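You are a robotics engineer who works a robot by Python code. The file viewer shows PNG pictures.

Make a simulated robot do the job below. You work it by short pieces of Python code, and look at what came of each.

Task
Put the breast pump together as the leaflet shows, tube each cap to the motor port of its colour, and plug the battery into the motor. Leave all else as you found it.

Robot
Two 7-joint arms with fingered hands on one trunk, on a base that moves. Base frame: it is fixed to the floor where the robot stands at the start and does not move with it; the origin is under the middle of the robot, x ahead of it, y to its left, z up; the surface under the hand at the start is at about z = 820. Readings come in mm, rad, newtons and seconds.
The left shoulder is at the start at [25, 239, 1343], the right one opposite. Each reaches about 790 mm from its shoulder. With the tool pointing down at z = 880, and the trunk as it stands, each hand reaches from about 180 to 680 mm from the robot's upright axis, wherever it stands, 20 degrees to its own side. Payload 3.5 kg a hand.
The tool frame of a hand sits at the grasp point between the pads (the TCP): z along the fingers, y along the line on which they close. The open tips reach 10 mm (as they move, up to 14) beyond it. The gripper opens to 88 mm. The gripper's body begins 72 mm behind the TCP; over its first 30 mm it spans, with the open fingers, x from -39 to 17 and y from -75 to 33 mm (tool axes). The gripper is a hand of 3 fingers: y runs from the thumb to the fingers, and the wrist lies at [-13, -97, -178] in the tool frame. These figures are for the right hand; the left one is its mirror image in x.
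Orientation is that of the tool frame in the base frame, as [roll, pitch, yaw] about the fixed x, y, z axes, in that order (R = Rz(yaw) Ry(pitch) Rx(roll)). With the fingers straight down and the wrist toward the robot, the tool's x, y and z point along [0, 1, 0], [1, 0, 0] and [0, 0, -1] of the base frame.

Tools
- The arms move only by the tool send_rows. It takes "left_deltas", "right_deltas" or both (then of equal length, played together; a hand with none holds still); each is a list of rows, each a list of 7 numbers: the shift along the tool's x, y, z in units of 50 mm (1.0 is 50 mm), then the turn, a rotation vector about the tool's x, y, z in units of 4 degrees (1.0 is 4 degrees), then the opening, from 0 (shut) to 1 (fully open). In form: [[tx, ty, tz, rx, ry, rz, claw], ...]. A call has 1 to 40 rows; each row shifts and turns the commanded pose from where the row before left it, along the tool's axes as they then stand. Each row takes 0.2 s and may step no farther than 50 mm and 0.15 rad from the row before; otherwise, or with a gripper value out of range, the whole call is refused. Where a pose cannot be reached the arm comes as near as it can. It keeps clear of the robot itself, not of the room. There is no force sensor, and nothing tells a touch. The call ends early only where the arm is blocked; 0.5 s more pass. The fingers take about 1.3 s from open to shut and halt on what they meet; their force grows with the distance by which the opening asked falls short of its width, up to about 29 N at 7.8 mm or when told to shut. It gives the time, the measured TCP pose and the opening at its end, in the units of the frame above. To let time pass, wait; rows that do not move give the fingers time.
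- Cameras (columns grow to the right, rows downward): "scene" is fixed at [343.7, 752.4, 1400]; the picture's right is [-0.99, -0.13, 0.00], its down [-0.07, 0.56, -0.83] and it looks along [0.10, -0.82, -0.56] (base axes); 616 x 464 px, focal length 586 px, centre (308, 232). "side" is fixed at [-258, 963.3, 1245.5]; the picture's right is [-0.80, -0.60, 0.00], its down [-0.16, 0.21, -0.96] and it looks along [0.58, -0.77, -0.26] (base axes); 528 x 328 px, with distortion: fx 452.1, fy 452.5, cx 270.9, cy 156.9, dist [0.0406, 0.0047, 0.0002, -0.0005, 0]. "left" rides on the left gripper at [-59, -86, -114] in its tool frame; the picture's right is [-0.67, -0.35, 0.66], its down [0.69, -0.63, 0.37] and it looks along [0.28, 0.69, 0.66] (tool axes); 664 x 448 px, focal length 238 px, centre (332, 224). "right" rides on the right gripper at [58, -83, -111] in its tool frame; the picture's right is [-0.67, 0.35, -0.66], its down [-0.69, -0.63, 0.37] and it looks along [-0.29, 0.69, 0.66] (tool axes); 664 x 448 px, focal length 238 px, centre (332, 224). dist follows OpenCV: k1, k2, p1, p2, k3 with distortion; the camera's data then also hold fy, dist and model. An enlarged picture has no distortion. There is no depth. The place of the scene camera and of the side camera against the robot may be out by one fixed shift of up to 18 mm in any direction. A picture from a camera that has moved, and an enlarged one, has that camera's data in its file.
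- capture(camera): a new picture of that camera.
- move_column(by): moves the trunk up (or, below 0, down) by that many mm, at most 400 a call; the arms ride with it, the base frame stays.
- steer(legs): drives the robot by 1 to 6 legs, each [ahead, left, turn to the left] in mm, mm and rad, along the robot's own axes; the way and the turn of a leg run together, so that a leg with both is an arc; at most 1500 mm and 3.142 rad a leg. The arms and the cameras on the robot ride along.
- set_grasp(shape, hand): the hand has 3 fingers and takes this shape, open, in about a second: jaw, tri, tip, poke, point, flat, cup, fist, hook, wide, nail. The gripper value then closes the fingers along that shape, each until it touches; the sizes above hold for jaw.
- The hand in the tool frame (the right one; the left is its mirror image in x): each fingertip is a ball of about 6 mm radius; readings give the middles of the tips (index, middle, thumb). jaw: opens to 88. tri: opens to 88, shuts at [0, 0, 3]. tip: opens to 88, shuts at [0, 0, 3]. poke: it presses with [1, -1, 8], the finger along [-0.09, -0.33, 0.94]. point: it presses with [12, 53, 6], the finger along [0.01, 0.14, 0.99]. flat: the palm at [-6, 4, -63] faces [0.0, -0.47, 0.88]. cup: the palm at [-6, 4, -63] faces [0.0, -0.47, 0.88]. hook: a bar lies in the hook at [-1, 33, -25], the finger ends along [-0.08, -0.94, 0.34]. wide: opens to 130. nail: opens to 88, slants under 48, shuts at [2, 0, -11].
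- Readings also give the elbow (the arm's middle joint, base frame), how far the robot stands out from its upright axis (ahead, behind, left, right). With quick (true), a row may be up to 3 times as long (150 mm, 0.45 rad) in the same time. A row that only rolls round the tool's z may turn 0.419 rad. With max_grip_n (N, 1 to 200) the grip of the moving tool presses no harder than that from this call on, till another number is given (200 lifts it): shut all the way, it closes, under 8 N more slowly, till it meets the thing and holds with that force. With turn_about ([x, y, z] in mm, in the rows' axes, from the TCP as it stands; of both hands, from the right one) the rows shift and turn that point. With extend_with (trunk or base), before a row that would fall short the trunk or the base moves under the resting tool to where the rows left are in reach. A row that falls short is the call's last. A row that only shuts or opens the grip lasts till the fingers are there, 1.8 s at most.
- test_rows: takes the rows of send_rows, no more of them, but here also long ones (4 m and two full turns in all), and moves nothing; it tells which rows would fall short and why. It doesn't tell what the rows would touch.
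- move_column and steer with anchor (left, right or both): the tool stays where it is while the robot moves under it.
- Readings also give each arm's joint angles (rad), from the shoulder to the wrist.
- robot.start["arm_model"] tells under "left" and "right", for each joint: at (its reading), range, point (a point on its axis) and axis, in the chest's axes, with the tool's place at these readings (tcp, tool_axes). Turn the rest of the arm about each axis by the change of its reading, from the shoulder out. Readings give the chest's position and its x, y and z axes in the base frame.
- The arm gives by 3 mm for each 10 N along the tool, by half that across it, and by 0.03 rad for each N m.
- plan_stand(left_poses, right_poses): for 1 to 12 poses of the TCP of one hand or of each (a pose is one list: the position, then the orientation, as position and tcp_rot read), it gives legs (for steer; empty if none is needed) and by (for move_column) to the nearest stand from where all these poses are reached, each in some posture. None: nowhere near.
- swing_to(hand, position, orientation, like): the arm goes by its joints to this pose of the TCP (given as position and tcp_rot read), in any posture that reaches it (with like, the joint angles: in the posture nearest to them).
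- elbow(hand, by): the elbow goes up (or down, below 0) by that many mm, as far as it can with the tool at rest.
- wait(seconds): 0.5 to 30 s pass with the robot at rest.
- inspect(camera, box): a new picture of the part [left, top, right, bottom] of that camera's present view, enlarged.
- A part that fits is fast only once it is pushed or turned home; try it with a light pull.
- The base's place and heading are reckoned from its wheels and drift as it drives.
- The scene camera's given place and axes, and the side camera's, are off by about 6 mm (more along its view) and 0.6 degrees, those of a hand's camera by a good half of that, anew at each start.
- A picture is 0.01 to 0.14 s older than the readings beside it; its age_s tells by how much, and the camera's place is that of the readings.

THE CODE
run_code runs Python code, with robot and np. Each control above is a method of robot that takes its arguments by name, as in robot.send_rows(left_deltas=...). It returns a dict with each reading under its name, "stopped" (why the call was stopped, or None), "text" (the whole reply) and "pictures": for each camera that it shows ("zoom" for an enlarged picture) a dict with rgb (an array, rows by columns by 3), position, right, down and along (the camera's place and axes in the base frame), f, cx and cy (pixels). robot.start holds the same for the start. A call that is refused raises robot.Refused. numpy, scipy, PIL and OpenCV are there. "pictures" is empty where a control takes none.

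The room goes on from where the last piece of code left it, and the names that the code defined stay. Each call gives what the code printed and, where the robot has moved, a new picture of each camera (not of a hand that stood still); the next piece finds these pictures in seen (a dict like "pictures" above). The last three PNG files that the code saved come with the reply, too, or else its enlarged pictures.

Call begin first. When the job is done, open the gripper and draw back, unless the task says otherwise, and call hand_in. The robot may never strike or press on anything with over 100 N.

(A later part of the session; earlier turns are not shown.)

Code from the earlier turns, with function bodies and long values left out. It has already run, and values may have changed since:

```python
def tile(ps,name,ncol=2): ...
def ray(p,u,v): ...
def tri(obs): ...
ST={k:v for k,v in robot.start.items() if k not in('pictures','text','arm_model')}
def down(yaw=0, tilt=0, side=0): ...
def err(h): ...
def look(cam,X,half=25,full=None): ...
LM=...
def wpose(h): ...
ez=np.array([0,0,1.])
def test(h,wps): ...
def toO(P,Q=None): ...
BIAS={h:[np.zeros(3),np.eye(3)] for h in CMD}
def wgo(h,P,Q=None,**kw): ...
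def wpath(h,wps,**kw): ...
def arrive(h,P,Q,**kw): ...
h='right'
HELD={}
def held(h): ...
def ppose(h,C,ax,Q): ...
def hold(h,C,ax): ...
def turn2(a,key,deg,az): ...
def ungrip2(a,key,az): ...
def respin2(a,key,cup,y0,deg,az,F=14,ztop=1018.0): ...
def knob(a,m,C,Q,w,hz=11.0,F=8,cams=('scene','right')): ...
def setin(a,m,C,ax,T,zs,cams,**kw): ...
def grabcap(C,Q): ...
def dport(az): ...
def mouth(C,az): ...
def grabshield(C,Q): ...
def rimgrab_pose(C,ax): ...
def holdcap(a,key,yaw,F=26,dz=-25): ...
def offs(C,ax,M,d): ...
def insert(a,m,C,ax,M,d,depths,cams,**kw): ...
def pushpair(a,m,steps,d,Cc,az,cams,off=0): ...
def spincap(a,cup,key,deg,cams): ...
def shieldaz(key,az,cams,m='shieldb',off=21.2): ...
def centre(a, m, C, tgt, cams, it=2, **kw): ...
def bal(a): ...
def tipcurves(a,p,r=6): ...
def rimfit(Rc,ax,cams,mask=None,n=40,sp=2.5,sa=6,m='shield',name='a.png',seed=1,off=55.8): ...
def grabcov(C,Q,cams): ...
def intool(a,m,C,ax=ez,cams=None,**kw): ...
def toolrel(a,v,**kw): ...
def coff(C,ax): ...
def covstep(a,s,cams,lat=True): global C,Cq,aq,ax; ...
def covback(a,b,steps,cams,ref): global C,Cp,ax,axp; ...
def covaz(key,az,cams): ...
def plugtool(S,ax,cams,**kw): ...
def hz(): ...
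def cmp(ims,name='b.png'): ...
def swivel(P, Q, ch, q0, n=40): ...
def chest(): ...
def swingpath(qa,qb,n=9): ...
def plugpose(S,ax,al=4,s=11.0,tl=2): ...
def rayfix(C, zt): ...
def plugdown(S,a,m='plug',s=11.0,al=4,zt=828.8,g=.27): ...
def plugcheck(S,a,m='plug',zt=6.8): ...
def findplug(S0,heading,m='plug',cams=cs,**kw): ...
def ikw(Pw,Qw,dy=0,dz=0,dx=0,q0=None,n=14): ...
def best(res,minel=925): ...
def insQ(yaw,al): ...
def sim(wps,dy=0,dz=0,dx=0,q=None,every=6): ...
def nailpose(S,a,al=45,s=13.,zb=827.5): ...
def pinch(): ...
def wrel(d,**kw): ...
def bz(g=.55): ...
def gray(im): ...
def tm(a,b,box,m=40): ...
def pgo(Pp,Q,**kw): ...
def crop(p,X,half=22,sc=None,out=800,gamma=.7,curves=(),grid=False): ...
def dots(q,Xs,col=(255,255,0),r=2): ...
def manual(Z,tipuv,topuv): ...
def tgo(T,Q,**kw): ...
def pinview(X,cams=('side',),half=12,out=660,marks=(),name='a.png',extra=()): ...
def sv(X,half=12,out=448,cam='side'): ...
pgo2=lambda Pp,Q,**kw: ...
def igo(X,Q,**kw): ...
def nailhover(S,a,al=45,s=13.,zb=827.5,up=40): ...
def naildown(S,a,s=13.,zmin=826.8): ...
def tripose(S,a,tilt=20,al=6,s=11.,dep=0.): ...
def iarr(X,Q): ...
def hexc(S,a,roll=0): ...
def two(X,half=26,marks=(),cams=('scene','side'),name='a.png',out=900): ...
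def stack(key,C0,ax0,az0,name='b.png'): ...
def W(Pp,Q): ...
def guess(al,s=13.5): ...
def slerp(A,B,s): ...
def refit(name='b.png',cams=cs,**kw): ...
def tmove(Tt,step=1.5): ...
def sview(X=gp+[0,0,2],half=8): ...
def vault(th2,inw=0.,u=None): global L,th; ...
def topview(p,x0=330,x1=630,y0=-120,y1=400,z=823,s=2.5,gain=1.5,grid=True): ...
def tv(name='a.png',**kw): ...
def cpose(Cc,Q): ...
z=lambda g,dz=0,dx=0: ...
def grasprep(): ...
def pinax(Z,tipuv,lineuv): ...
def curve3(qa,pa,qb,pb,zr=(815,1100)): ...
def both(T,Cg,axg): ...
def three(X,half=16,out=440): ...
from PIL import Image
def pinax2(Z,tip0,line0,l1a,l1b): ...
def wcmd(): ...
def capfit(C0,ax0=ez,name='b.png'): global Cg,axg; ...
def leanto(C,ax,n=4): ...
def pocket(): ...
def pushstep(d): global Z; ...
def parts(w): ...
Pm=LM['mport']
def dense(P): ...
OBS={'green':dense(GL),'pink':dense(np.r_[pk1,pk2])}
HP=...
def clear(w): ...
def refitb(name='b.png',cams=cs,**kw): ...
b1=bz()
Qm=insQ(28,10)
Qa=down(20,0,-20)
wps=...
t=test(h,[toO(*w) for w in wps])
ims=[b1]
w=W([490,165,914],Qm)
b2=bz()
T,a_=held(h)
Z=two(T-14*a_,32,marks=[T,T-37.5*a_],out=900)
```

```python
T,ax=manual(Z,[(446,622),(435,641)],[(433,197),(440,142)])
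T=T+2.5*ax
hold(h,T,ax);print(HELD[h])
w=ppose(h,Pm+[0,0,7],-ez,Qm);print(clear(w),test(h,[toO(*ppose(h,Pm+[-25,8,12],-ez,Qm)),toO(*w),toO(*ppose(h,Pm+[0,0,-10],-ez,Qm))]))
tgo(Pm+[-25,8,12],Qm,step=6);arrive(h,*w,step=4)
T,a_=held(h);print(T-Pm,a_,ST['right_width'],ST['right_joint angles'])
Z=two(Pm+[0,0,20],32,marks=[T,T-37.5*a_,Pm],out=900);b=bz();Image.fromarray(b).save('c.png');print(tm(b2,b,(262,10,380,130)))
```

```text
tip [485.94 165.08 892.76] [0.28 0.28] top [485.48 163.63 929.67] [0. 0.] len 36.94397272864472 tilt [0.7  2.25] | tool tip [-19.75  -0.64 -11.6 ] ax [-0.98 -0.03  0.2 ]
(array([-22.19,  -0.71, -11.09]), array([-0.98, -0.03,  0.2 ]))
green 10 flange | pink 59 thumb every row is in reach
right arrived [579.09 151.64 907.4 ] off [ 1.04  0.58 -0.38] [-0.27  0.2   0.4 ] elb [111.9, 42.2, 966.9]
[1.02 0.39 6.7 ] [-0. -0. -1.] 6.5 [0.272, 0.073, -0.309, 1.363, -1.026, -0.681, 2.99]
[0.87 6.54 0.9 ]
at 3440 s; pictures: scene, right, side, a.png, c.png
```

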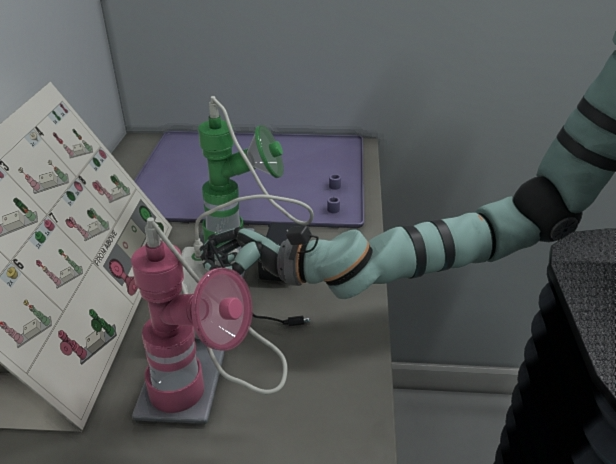

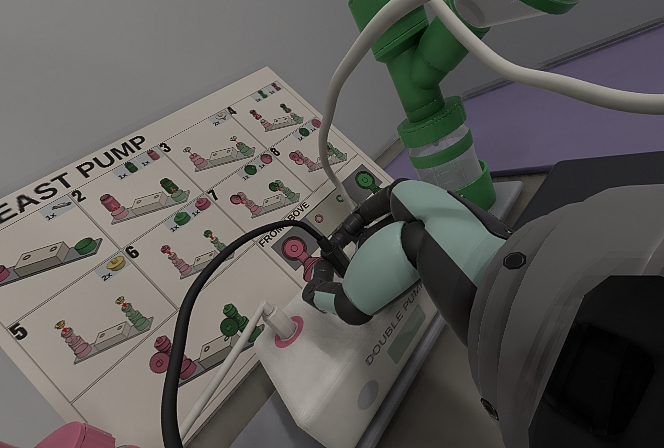

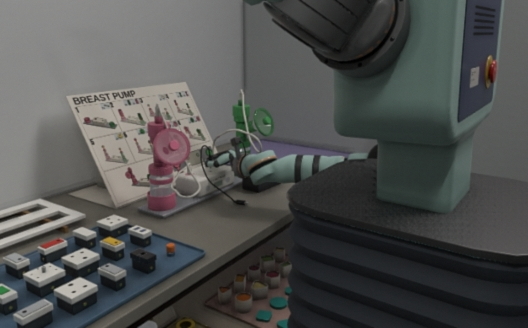

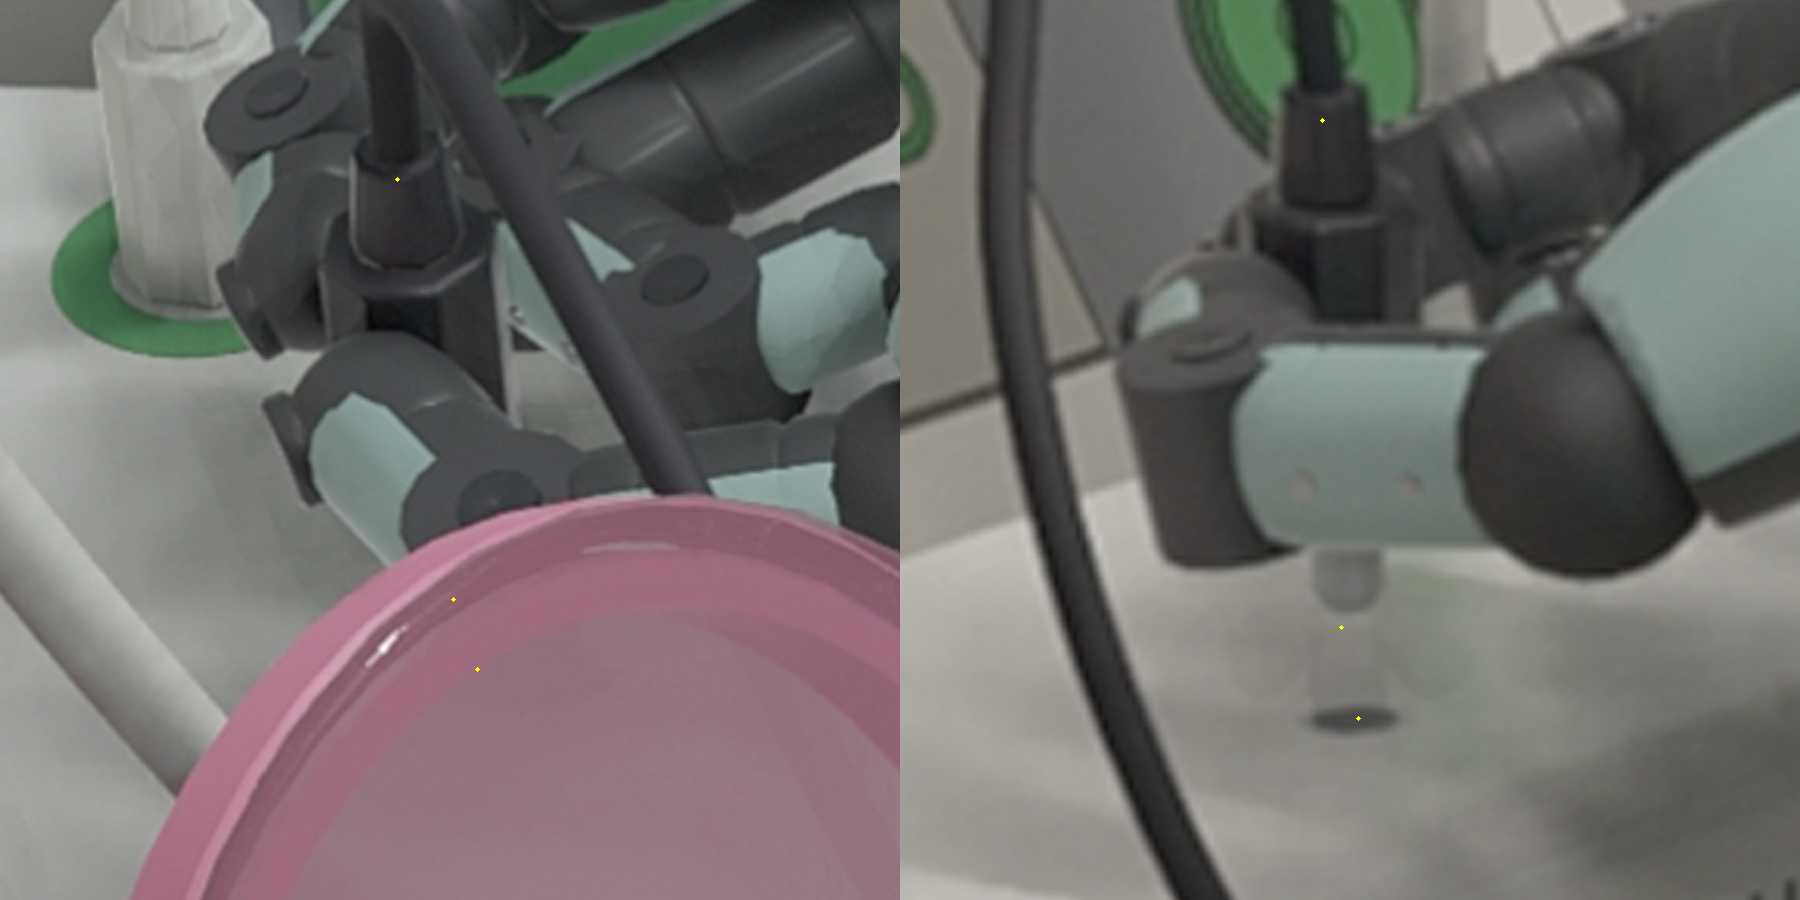

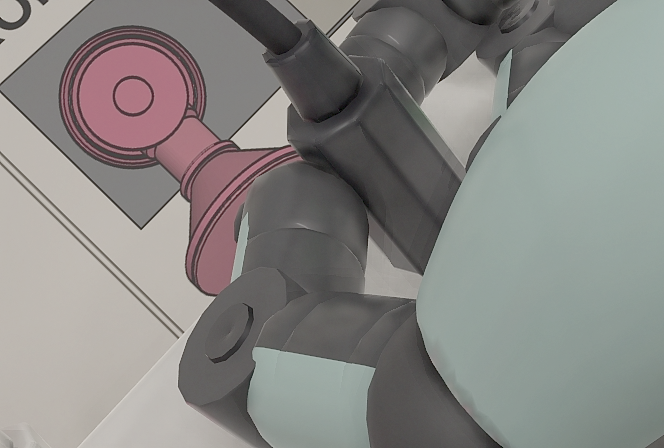

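```python
wrel([-1.0,.9,-3]);wrel([0,0,-3]);e0=err(h)[0];b3=bz();X=Pm+[0,0,20]
Z0=[crop(look(c,X,32),X,32,out=900) for c in ('scene','side')]
BB=(262,10,380,130)
for i in range(4):
    wrel([0,0,-1.3]);b=bz();s=tm(b3,b,BB);e=err(h)[0]-e0;print(i,e,s,ST['right_width'],held(h)[0]-Pm)
    if abs(s[0])>8 or abs(s[1])>12: break
Z=two(X,32,marks=[Pm],out=900);Image.fromarray(b).save('c.png')
```

```text
0 [-0.9  0.6  1.3] [0.96 1.6  0.96] 6.5 [-0.88  0.69 -0.1 ]
1 [-0.1  0.2  1.7] [ 40.   -10.     0.45] 0.4 [-0.08  0.29 -1.  ]
at 3446 s; pictures: scene, right, side, a.png, c.png
```

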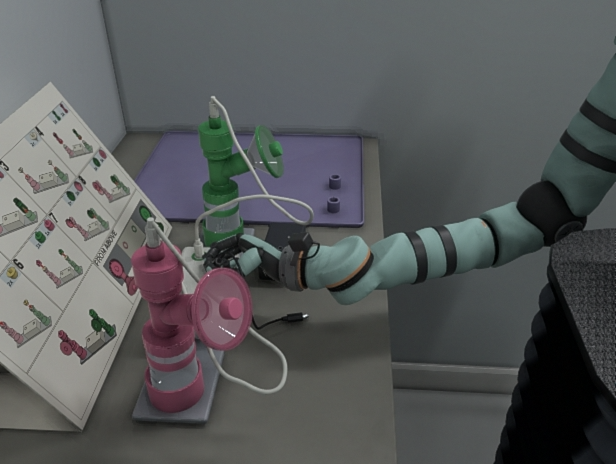

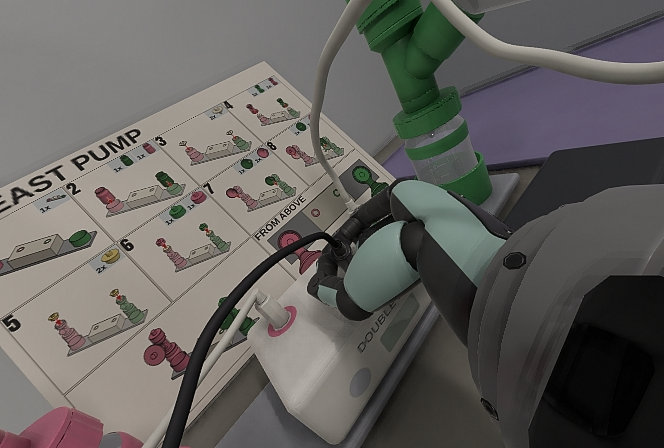

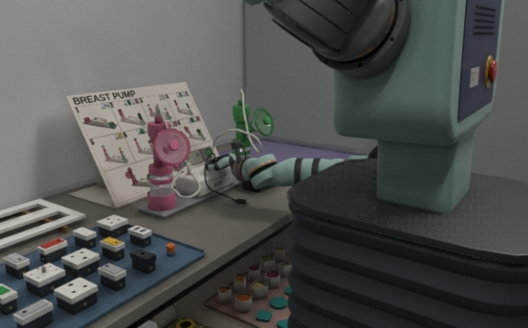

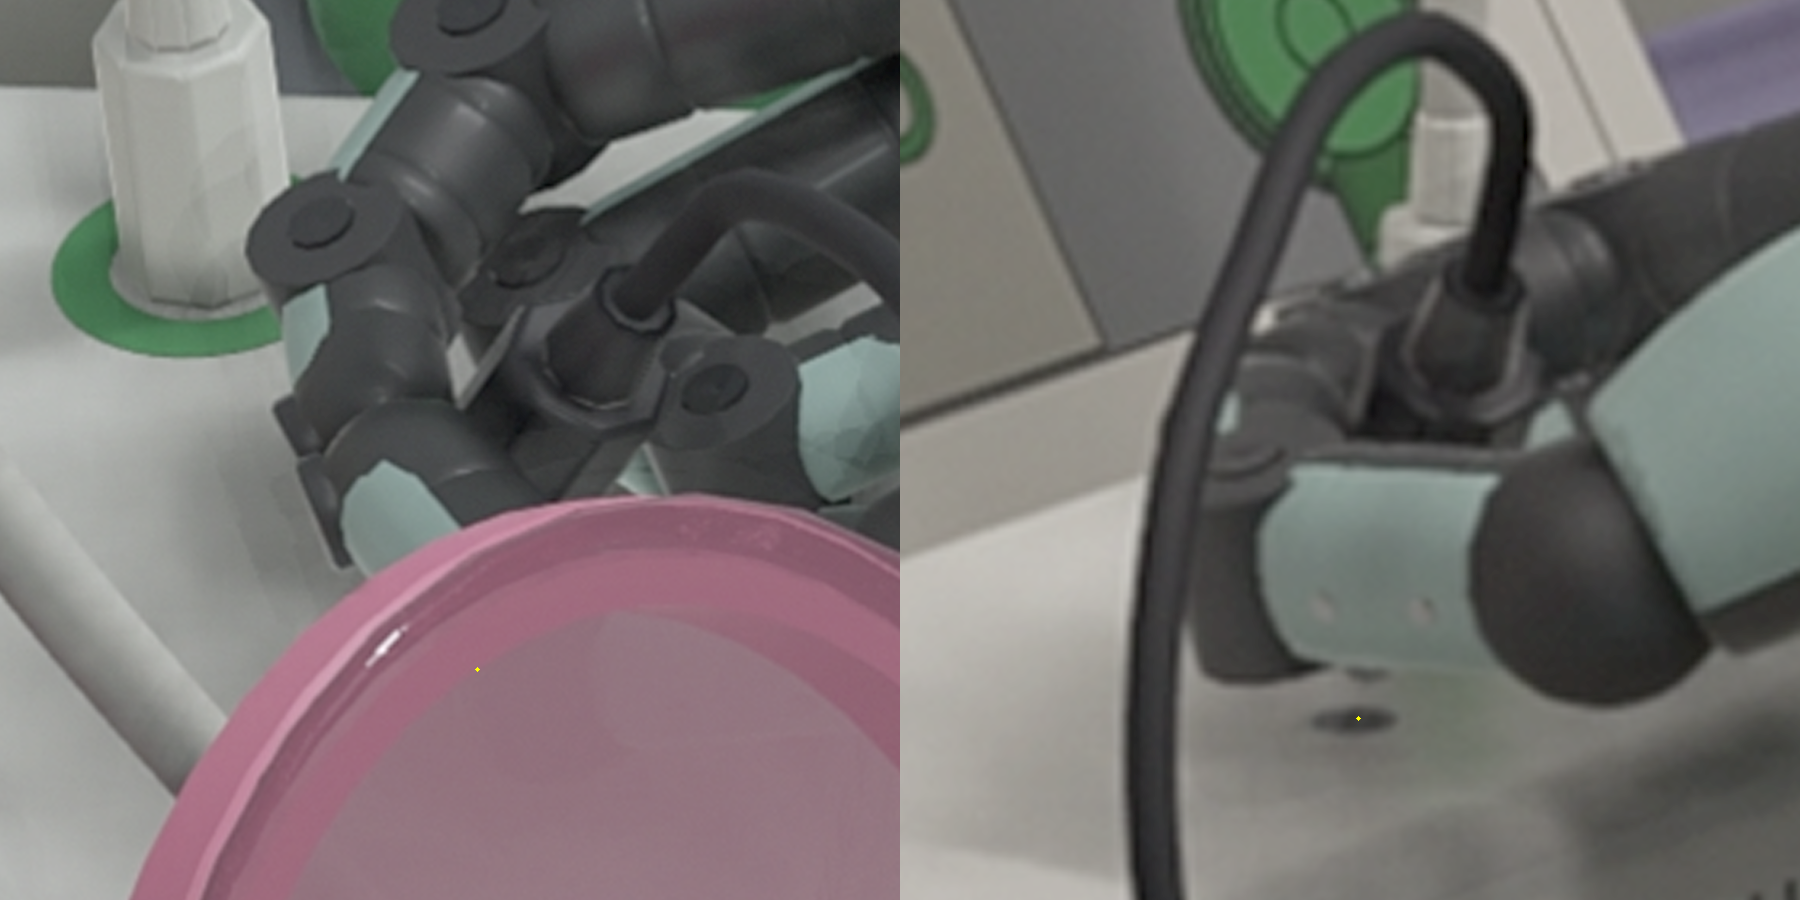

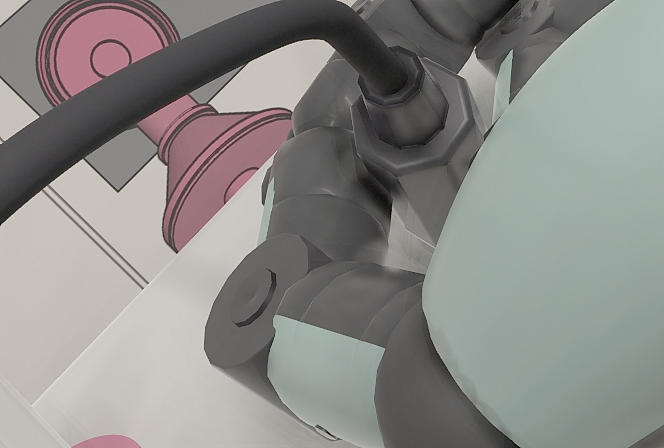

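```python
for i in range(3): wrel([-.5,0,3])
Z=two(X,36,marks=[Pm],out=900);Image.fromarray(bz()).save('c.png');print(ST['right_fingertips'])
```

```text
[[3.0, 2.7, -11.3], [-6.8, -2.5, -48.5], [1.6, -5.0, -12.0]]
at 3454 s; pictures: scene, right, side, a.png, c.png
```

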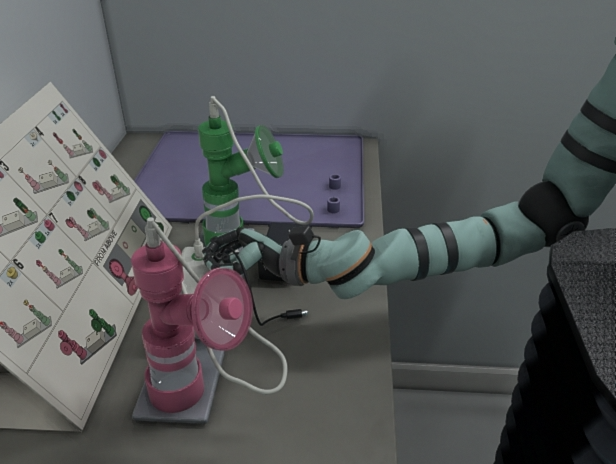

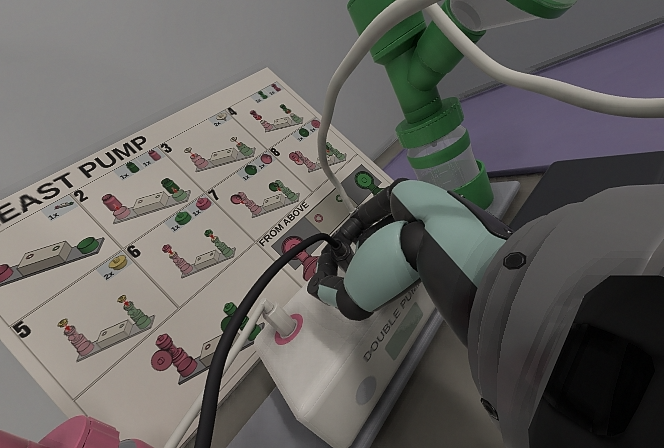

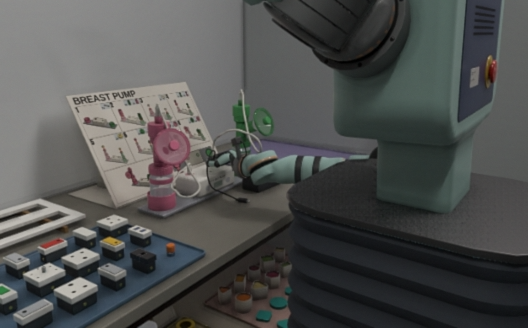

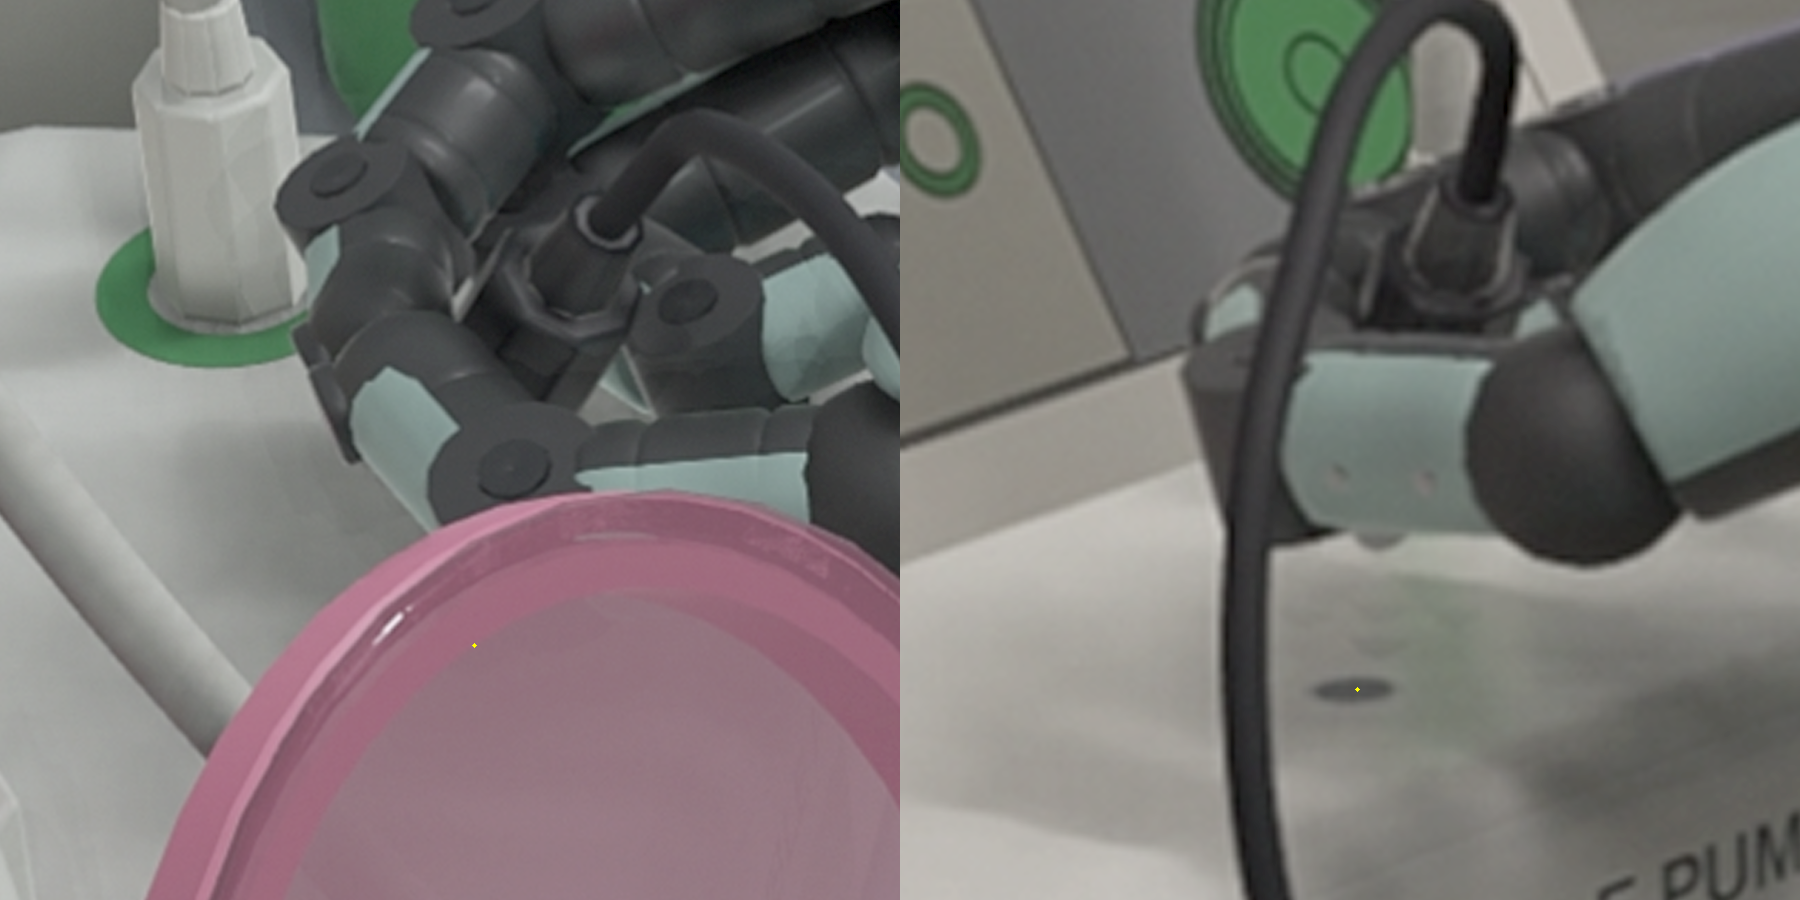

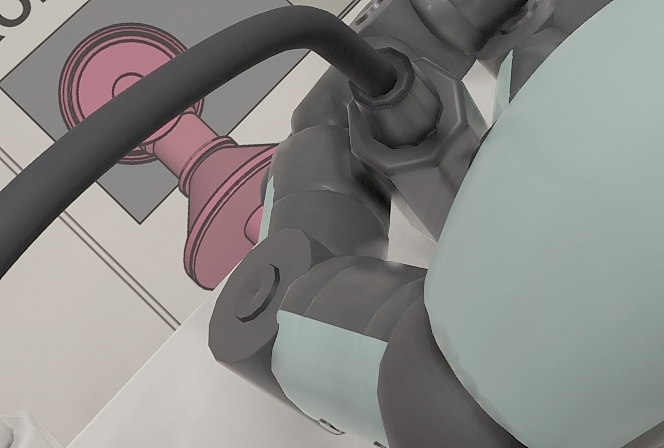

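```python
U,e=tri([(Z[0],608,222),(Z[1],579,196)]);o,d=ray(Z[1],479,517)
ts=np.arange(900,1400,.05);Ps=o+ts[:,None]*d;dd=np.linalg.norm(Ps-U,axis=1)-36.9;ix=np.where(np.diff(np.sign(dd)))[0];p,R=wpose(h)
for i in ix: ax=(Ps[i]-U)/36.9;print(Ps[i],ax,'tool',R.T@(Ps[i]-p),R.T@ax)
ax=(Ps[ix[-1]]-U)/36.9;hold(h,Ps[ix[-1]]+2.5*ax,ax);print(U,e)
refitb(sa=4)
```

```text
[533.33 172.29 907.93] [-0.44  0.77 -0.46] tool [ -5.68 -39.03 -27.48] [-0.43 -0.9   0.08]
[567.84 137.52 893.56] [ 0.5  -0.17 -0.85] tool [-18.29   7.51 -10.71] [-0.77  0.36  0.53]
[549.41 143.72 924.9 ] [0.14 0.14]
bplug score 46/112 C [564.59 138.16 899.8 ] ax [ 27.57  -8.47 -60.94]
tip [568.29 136.98 892.81] tilt 29.1 tool (array([-19.02,   8.17, -10.42]), array([-0.8 ,  0.32,  0.51])) alpha [18.84 30.84] pinch above shoulder 12.6 off axis [ 4.93 -2.67  9.33]
at 3454 s; pictures: b.png
```

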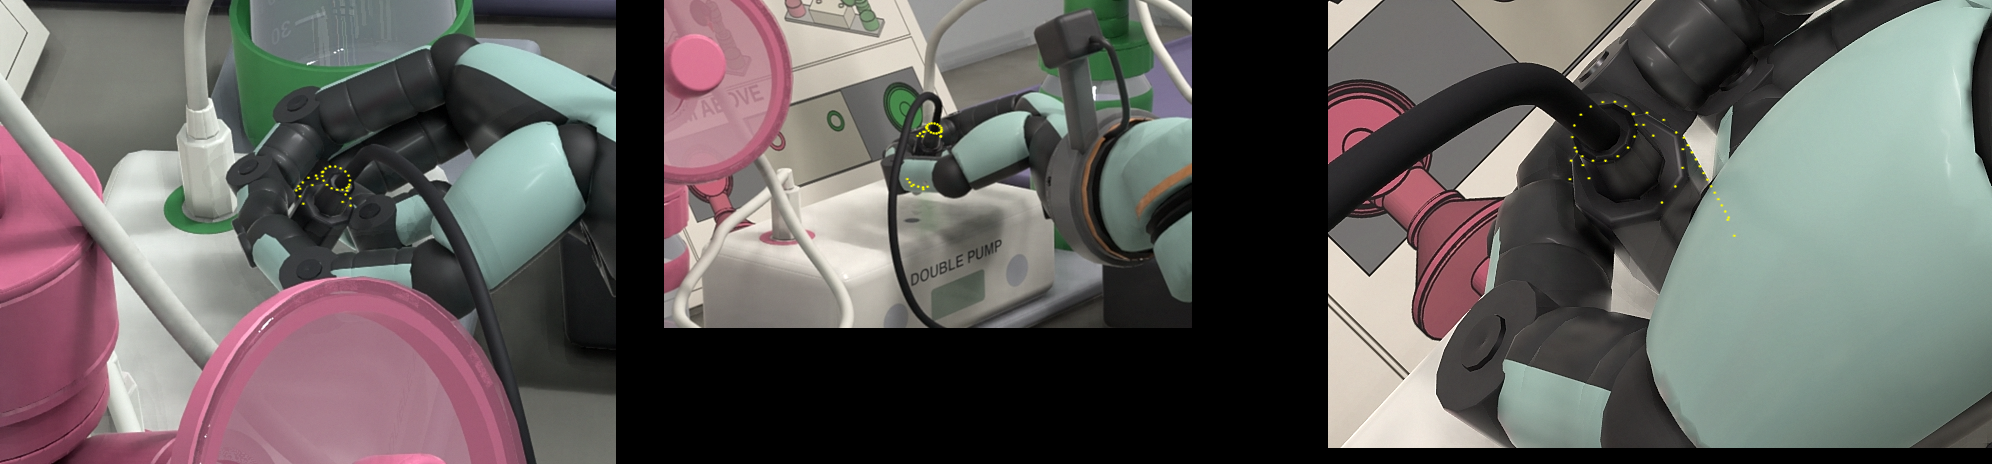

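```python
b3=bz();Qa=down(20,0,-20)
wps=[W([535,160,912],Qm),W([490,168,912],Qm),W([455,182,897],slerp(Qa,Qm,.75)),W([400,150,880],slerp(Qa,Qm,.5)),W([385,70,875],slerp(Qa,Qm,.3)),W([415,10,880],down(10,0,-15))]
print([clear(w).split(' | ')[0] for w in wps]);t=test(h,[toO(*w) for w in wps]);print(t)
ims=[]
for w in wps:
    wgo(h,*w,step=7,astep=2,quiet=True);ims.append(bz());s=tm(b3,ims[-1],(350,45,480,175));print(ST['right_width'],pinch(),s)
    if s[2]<.35: break
tile(ims[-4:],'c.png',2);Z=two(np.array([450,110,870.]),170,out=800)
```

```text
['green 21 back2', 'green 28 back', 'green 33 kn', 'green 35 kn', 'green 43 kn', 'green 45 kn']
every row is in reach
0.0 [534.38 160.83 912.88] [0.33 0.29 0.8 ]
0.0 [489.8  169.14 913.2 ] [0.12 0.8  0.78]
0.0 [454.01 182.6  896.4 ] [0.12 3.03 0.69]
0.0 [398.32 149.65 880.76] [-0.24  2.04  0.72]
0.0 [383.1   68.69 877.17] [ 0.23 -0.45  0.68]
0.0 [412.99  10.33 880.87] [ 2.11 -3.03  0.68]
at 3473 s; pictures: scene, right, side, c.png, a.png
```

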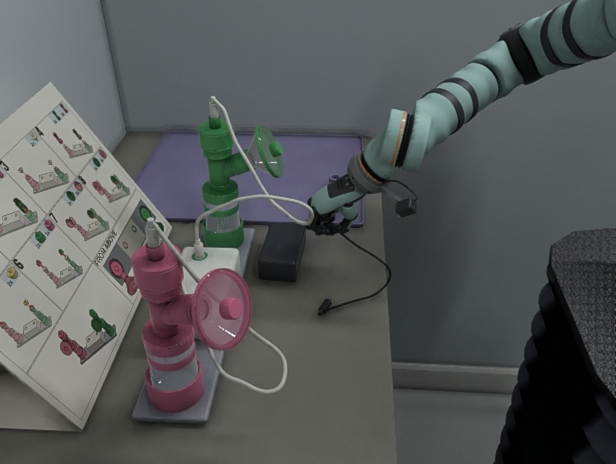

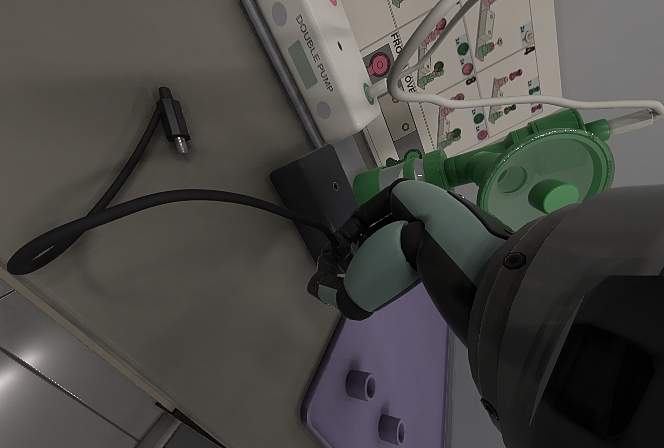

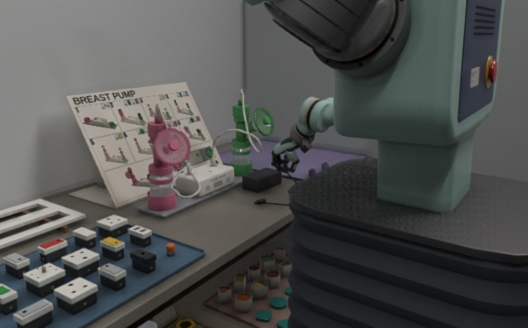

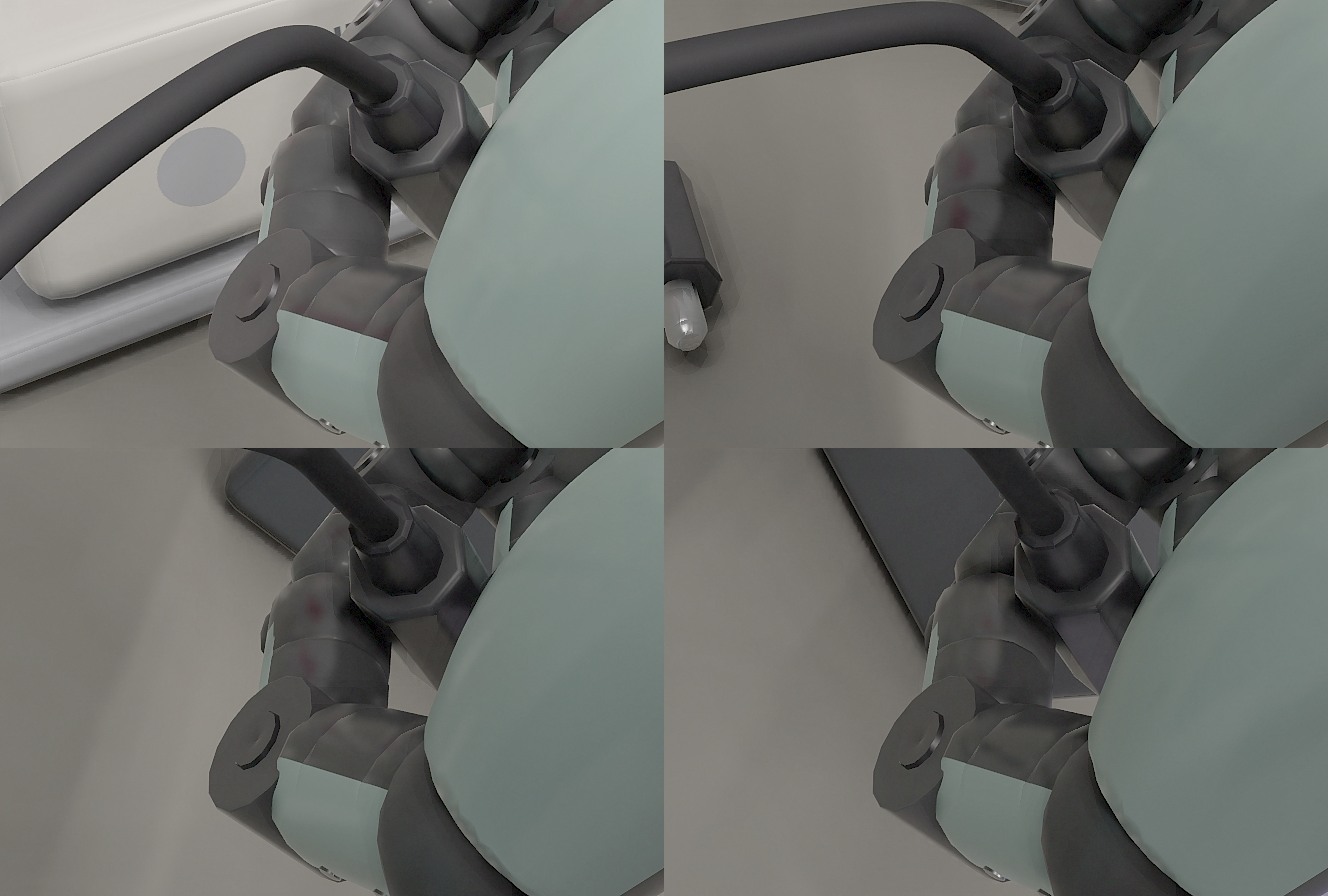

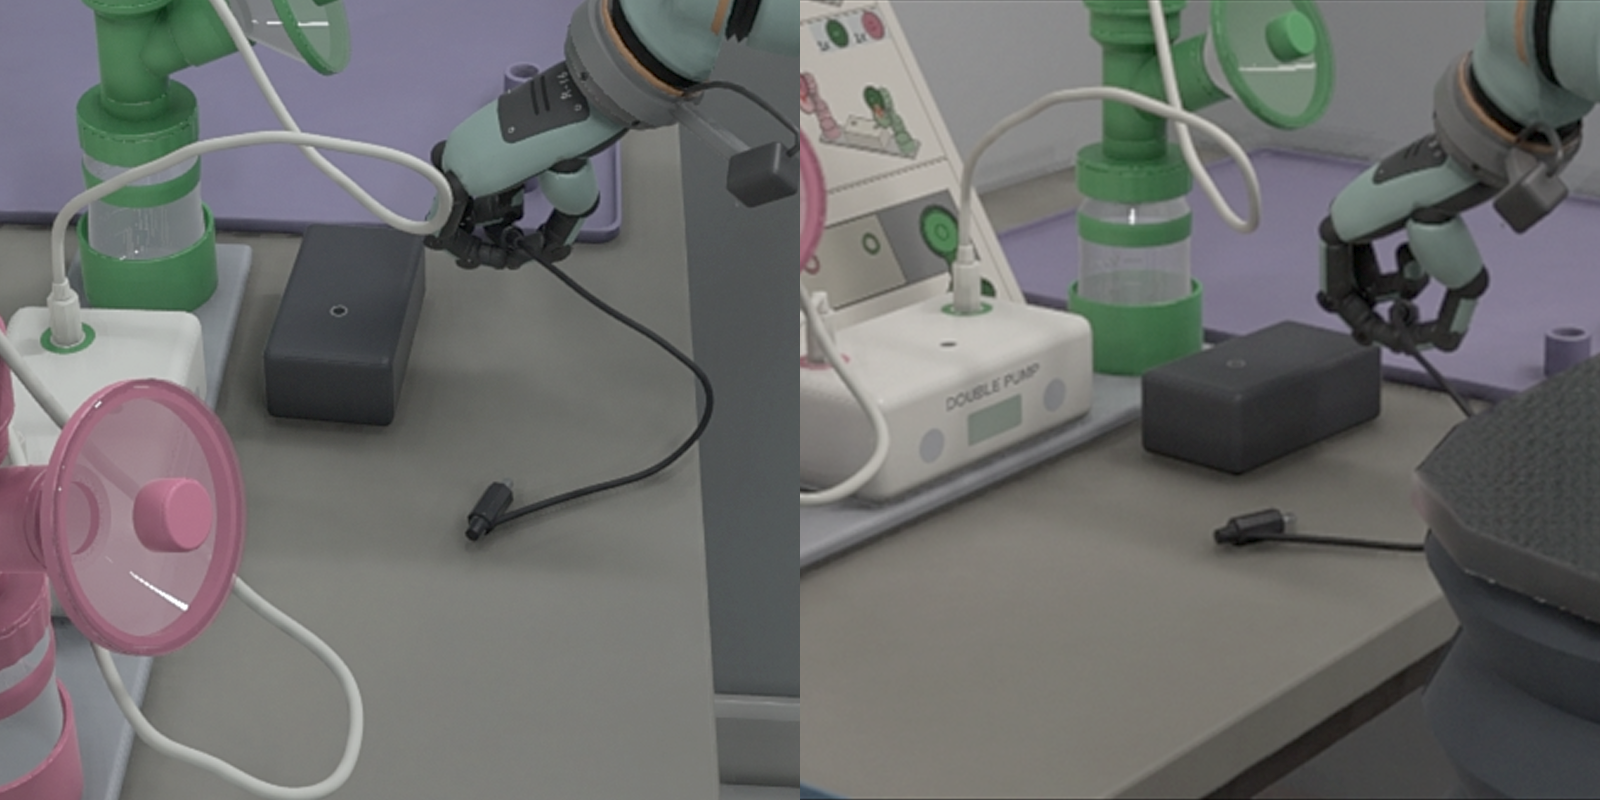

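```python
Qb0=down(-14,0,-24);Pv=np.array([472,-14,868.3])
wps=[W([440,-14,884],Qb0),W(Pv+[0,0,12],Qb0),W(Pv,Qb0)]
print([clear(w).split(' | ')[0] for w in wps]);t=test(h,[toO(*w) for w in wps]);print(t)
wgo(h,*wps[0],step=7,astep=2,quiet=True);arrive(h,*wps[1],step=6,astep=2);print(held(h),pinch())
wrel(Pv-pinch(),step=3);print(pinch(),err(h)[0]-BIAS[h][0],held(h))
Z=two(np.array([455,40,860.]),110,out=800);Z=two(pinch(),36,out=700,name='b.png');Image.fromarray(bz()).save('c.png')
```

```text
['green 28 cam', 'green -3 cam', 'green 3 cam']
every row is in reach
right arrived [471.11 -20.42 870.2 ] off [ 0.58 -0.54 -0.43] [ 0.24  0.03 -0.2 ] elb [178.1, -133.1, 1065.5]
(array([475.82, -35.23, 887.39]), array([ 0.08, -0.99, -0.15])) [471.68 -13.54 879.94]
[472.78 -13.35 868.44] [ 1.07  0.39 -0.08] (array([476.92, -35.03, 875.89]), array([ 0.08, -0.99, -0.15]))
at 3485 s; pictures: scene, right, side, a.png, b.png, c.png
```

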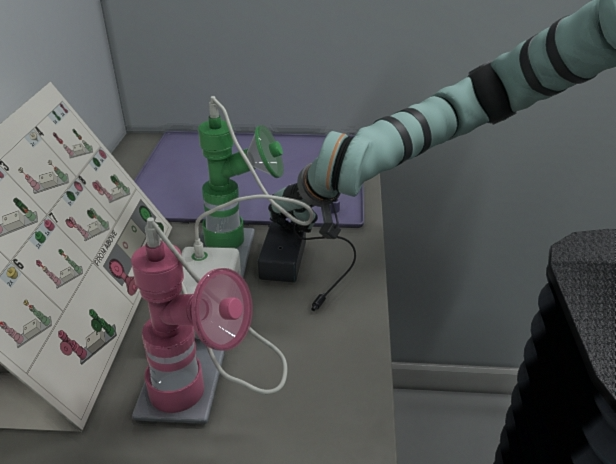

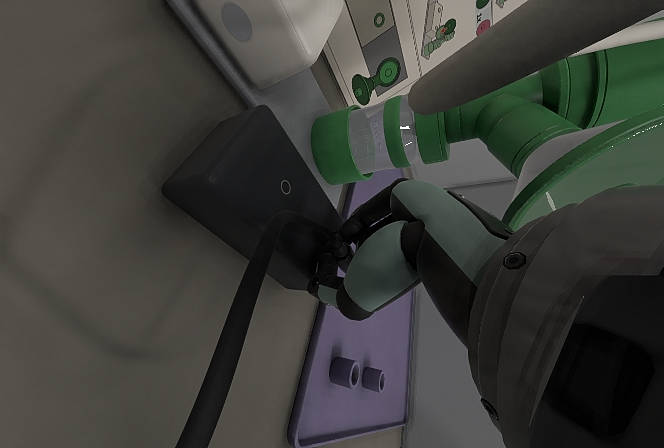

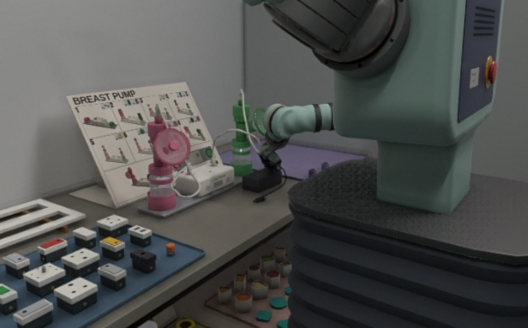

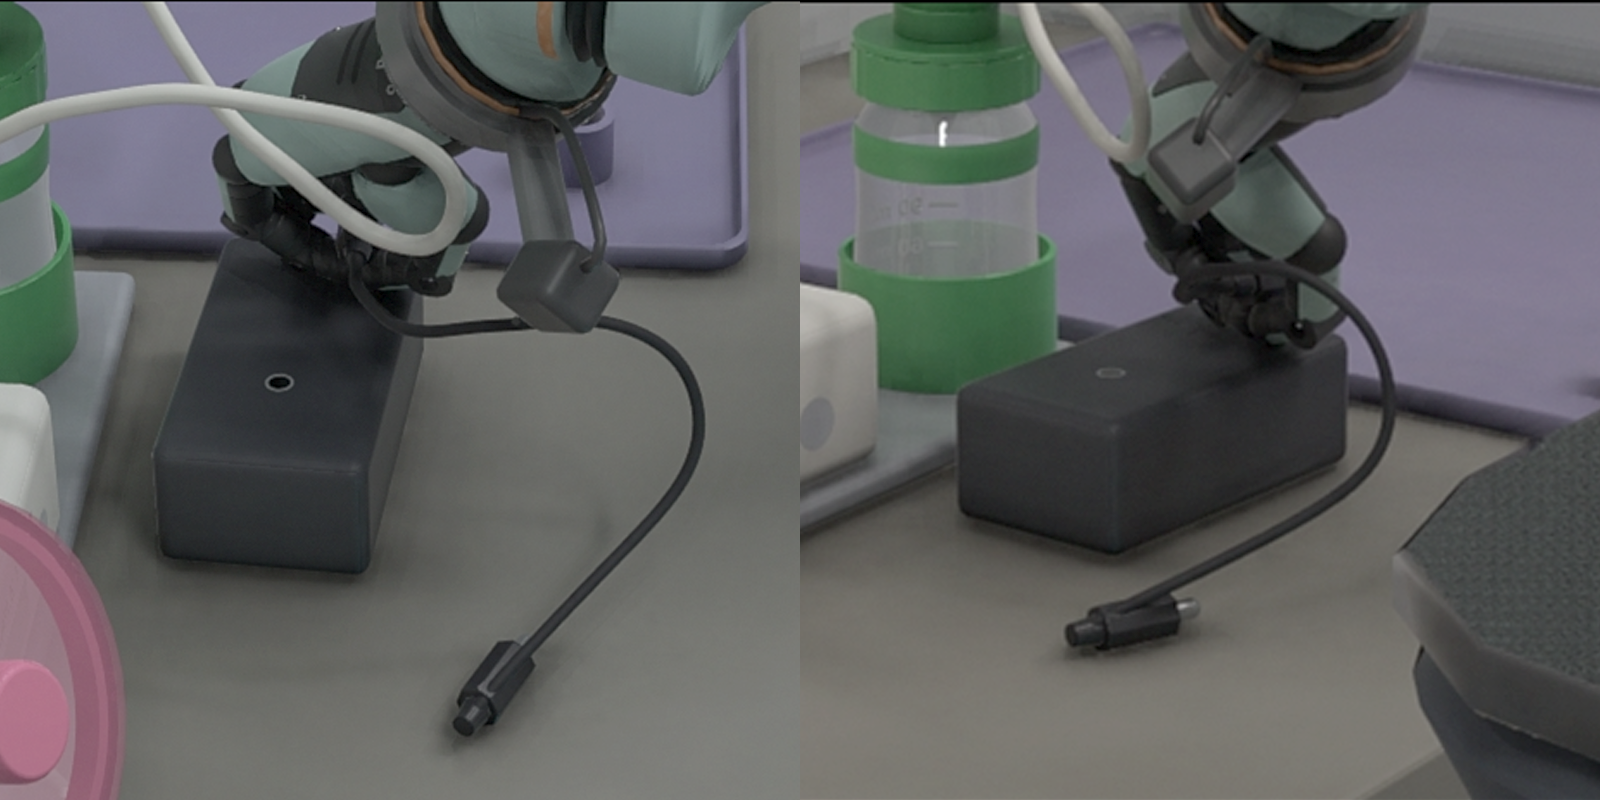

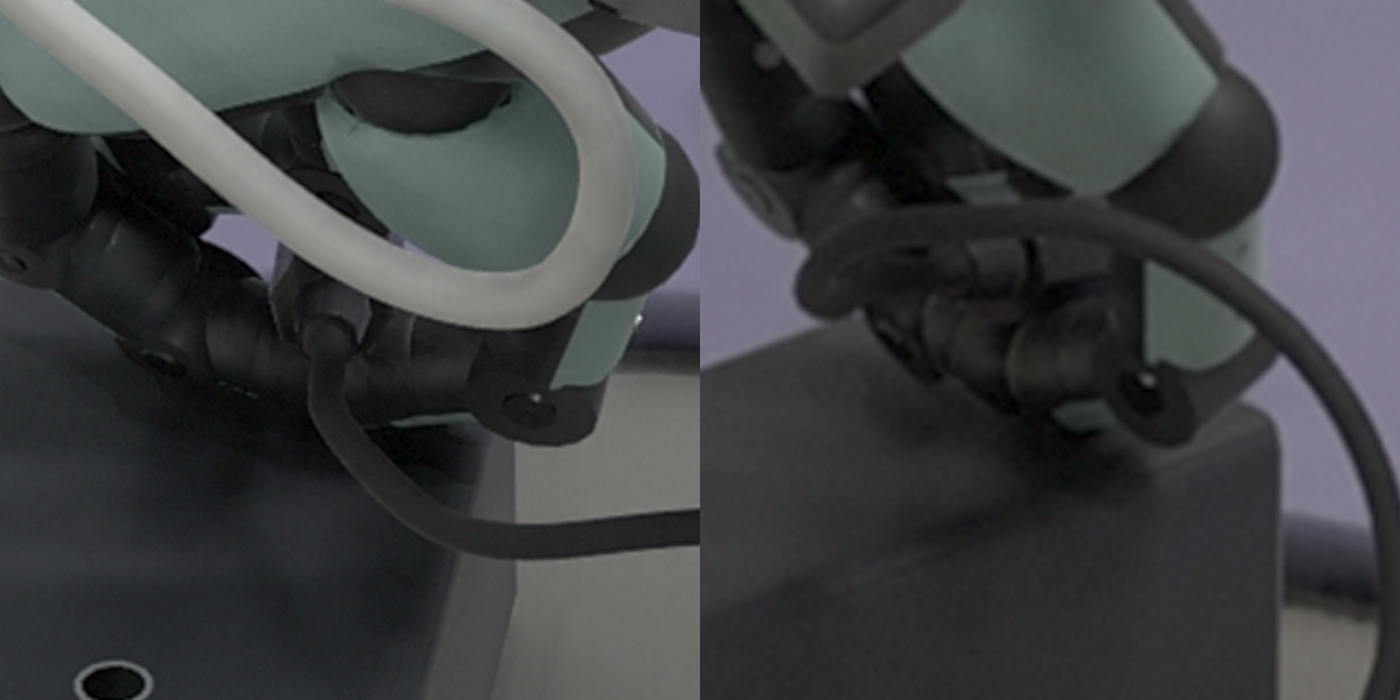

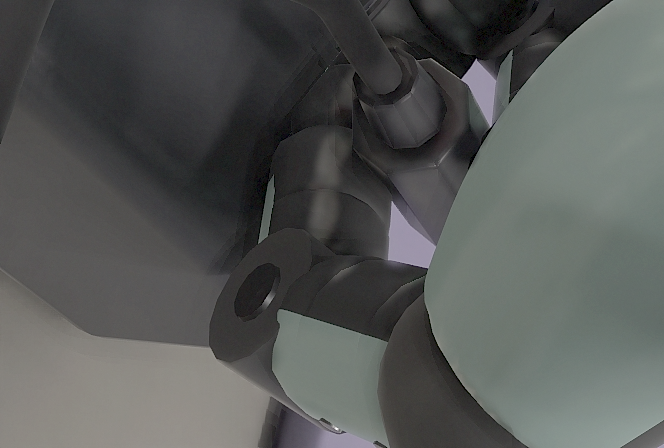

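```python
wrel([-3,-4,10],step=4);wrel([-35,-12,4],step=6)
Pb_=LM['bat'];p,R=wpose(h)
cov=np.array([505,-19,1003.]);OBS['cover']=np.array([cov+[8,0,-4]+41*(np.cos(t)*np.array([0,1,0])+np.sin(t)*np.array([.42,0,.91])) for t in np.linspace(0,6.28,40)]+[cov+[-10,0,3]])
for yaw in (20,30,40,50,60,70):
    Qi=insQ(yaw,31);w0=ppose(h,Pb_+[-50,-20,25],-ez,Qi);w1=ppose(h,Pb_+[0,0,8],-ez,Qi);w2=ppose(h,Pb_+[0,0,-8],-ez,Qi)
    print(yaw,clear(w1),'||',clear(w2),test(h,[toO(*w) for w in (w0,w1,w2)])[:120])
```

```text
20 green 20 thumb | pink 174 thumb | cover 44 kn || green 17 cam | pink 174 thumb | cover 57 back every row is in reach
30 green 23 thumb | pink 180 thumb | cover 42 back || green 28 cam | pink 180 thumb | cover 52 back every row is in reach
40 green 27 thumb | pink 186 thumb | cover 36 back || green 38 thumb | pink 185 thumb | cover 47 back every row is in reach
50 green 31 thumb | pink 191 thumb | cover 30 back || green 41 thumb | pink 191 thumb | cover 42 back every row is in reach
60 green 36 thumb | pink 190 idx | cover 24 back || green 46 thumb | pink 191 idx | cover 37 back2 every row is in reach
70 green 41 thumb | pink 184 idx | cover 19 back || green 50 thumb | pink 186 idx | cover 29 back2 every row is in reach
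at 3489 s; pictures: scene, right, side
```

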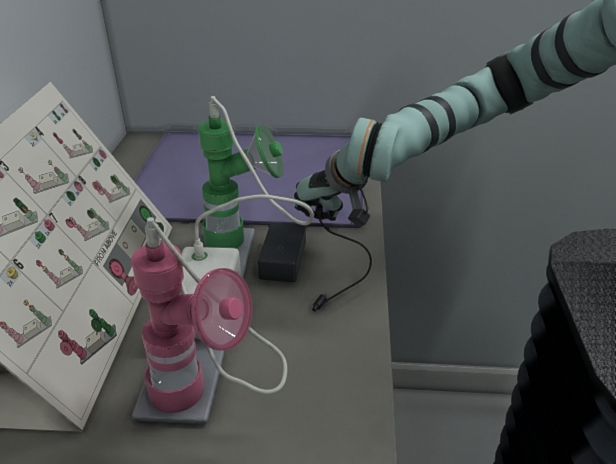

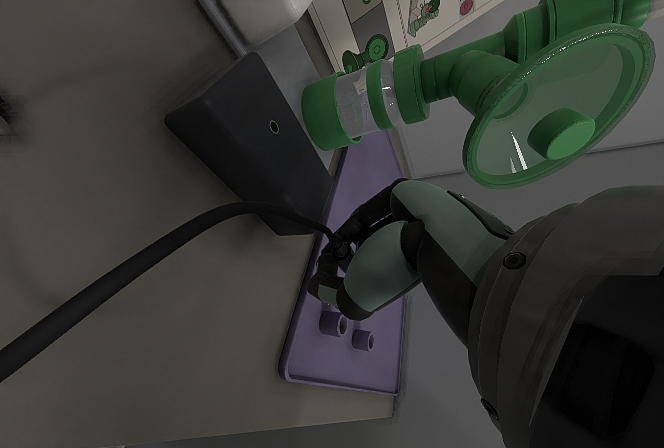

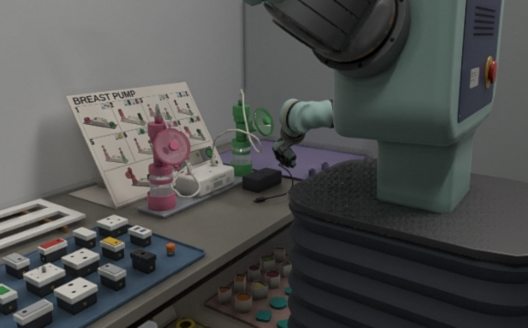

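```python
def minclear(wps,n=6):
    p,R=wpose(h);best=(999,)
    for P,Q in wps:
        for s in np.linspace(0,1,n+1)[1:]:
            Ps=p+(P-p)*s;Qs=slerp(R,Q,s)
            for k,O in OBS.items():
                for nm,c,r in HP:
                    d=np.linalg.norm(O-(Ps+Qs@np.array(c,float)),axis=1).min()-r-2.5
                    if d<best[0]: best=(round(d),k,nm,np.round(Ps))
        p,R=P,Q
    return best
def safe(wps,lim=10):
    m=minclear(wps);t=test(h,[toO(*w) for w in wps]);print(m,t[:200]);return m[0]>=lim and t.startswith('every')
Qi=insQ(45,31);p,R=wpose(h)
w0=ppose(h,np.array([425,-15,878.]),-ez,Qi);w1=ppose(h,Pb_+[-20,-10,14],-ez,Qi);w2=ppose(h,Pb_+[0,0,10],-ez,Qi)
wps=[(np.array([415,-30,885.]),slerp(R,w0[1],.4)),w0,w1,w2]
if safe(wps):
    wpath(h,wps[:3],step=7,astep=2,quiet=True);arrive(h,*w2,step=4);b=bz();print(tm(b3,b,(350,45,480,175)))
    T,a_=held(h);X=Pb_+[0,0,22];Z=two(X,36,marks=[T,T-39.4*a_,Pb_],out=900);Image.fromarray(b).save('c.png')
```

```text
(28, 'green', 'thumb', array([500.,  53., 883.])) every row is in reach
right arrived [500.65  54.57 882.4 ] off [ 1.01  1.58 -0.39] [-0.21  0.05 -0.03] elb [69.9, -108.7, 999.4]
[35.72 40.    0.51]
at 3505 s; pictures: scene, right, side, a.png, c.png
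```

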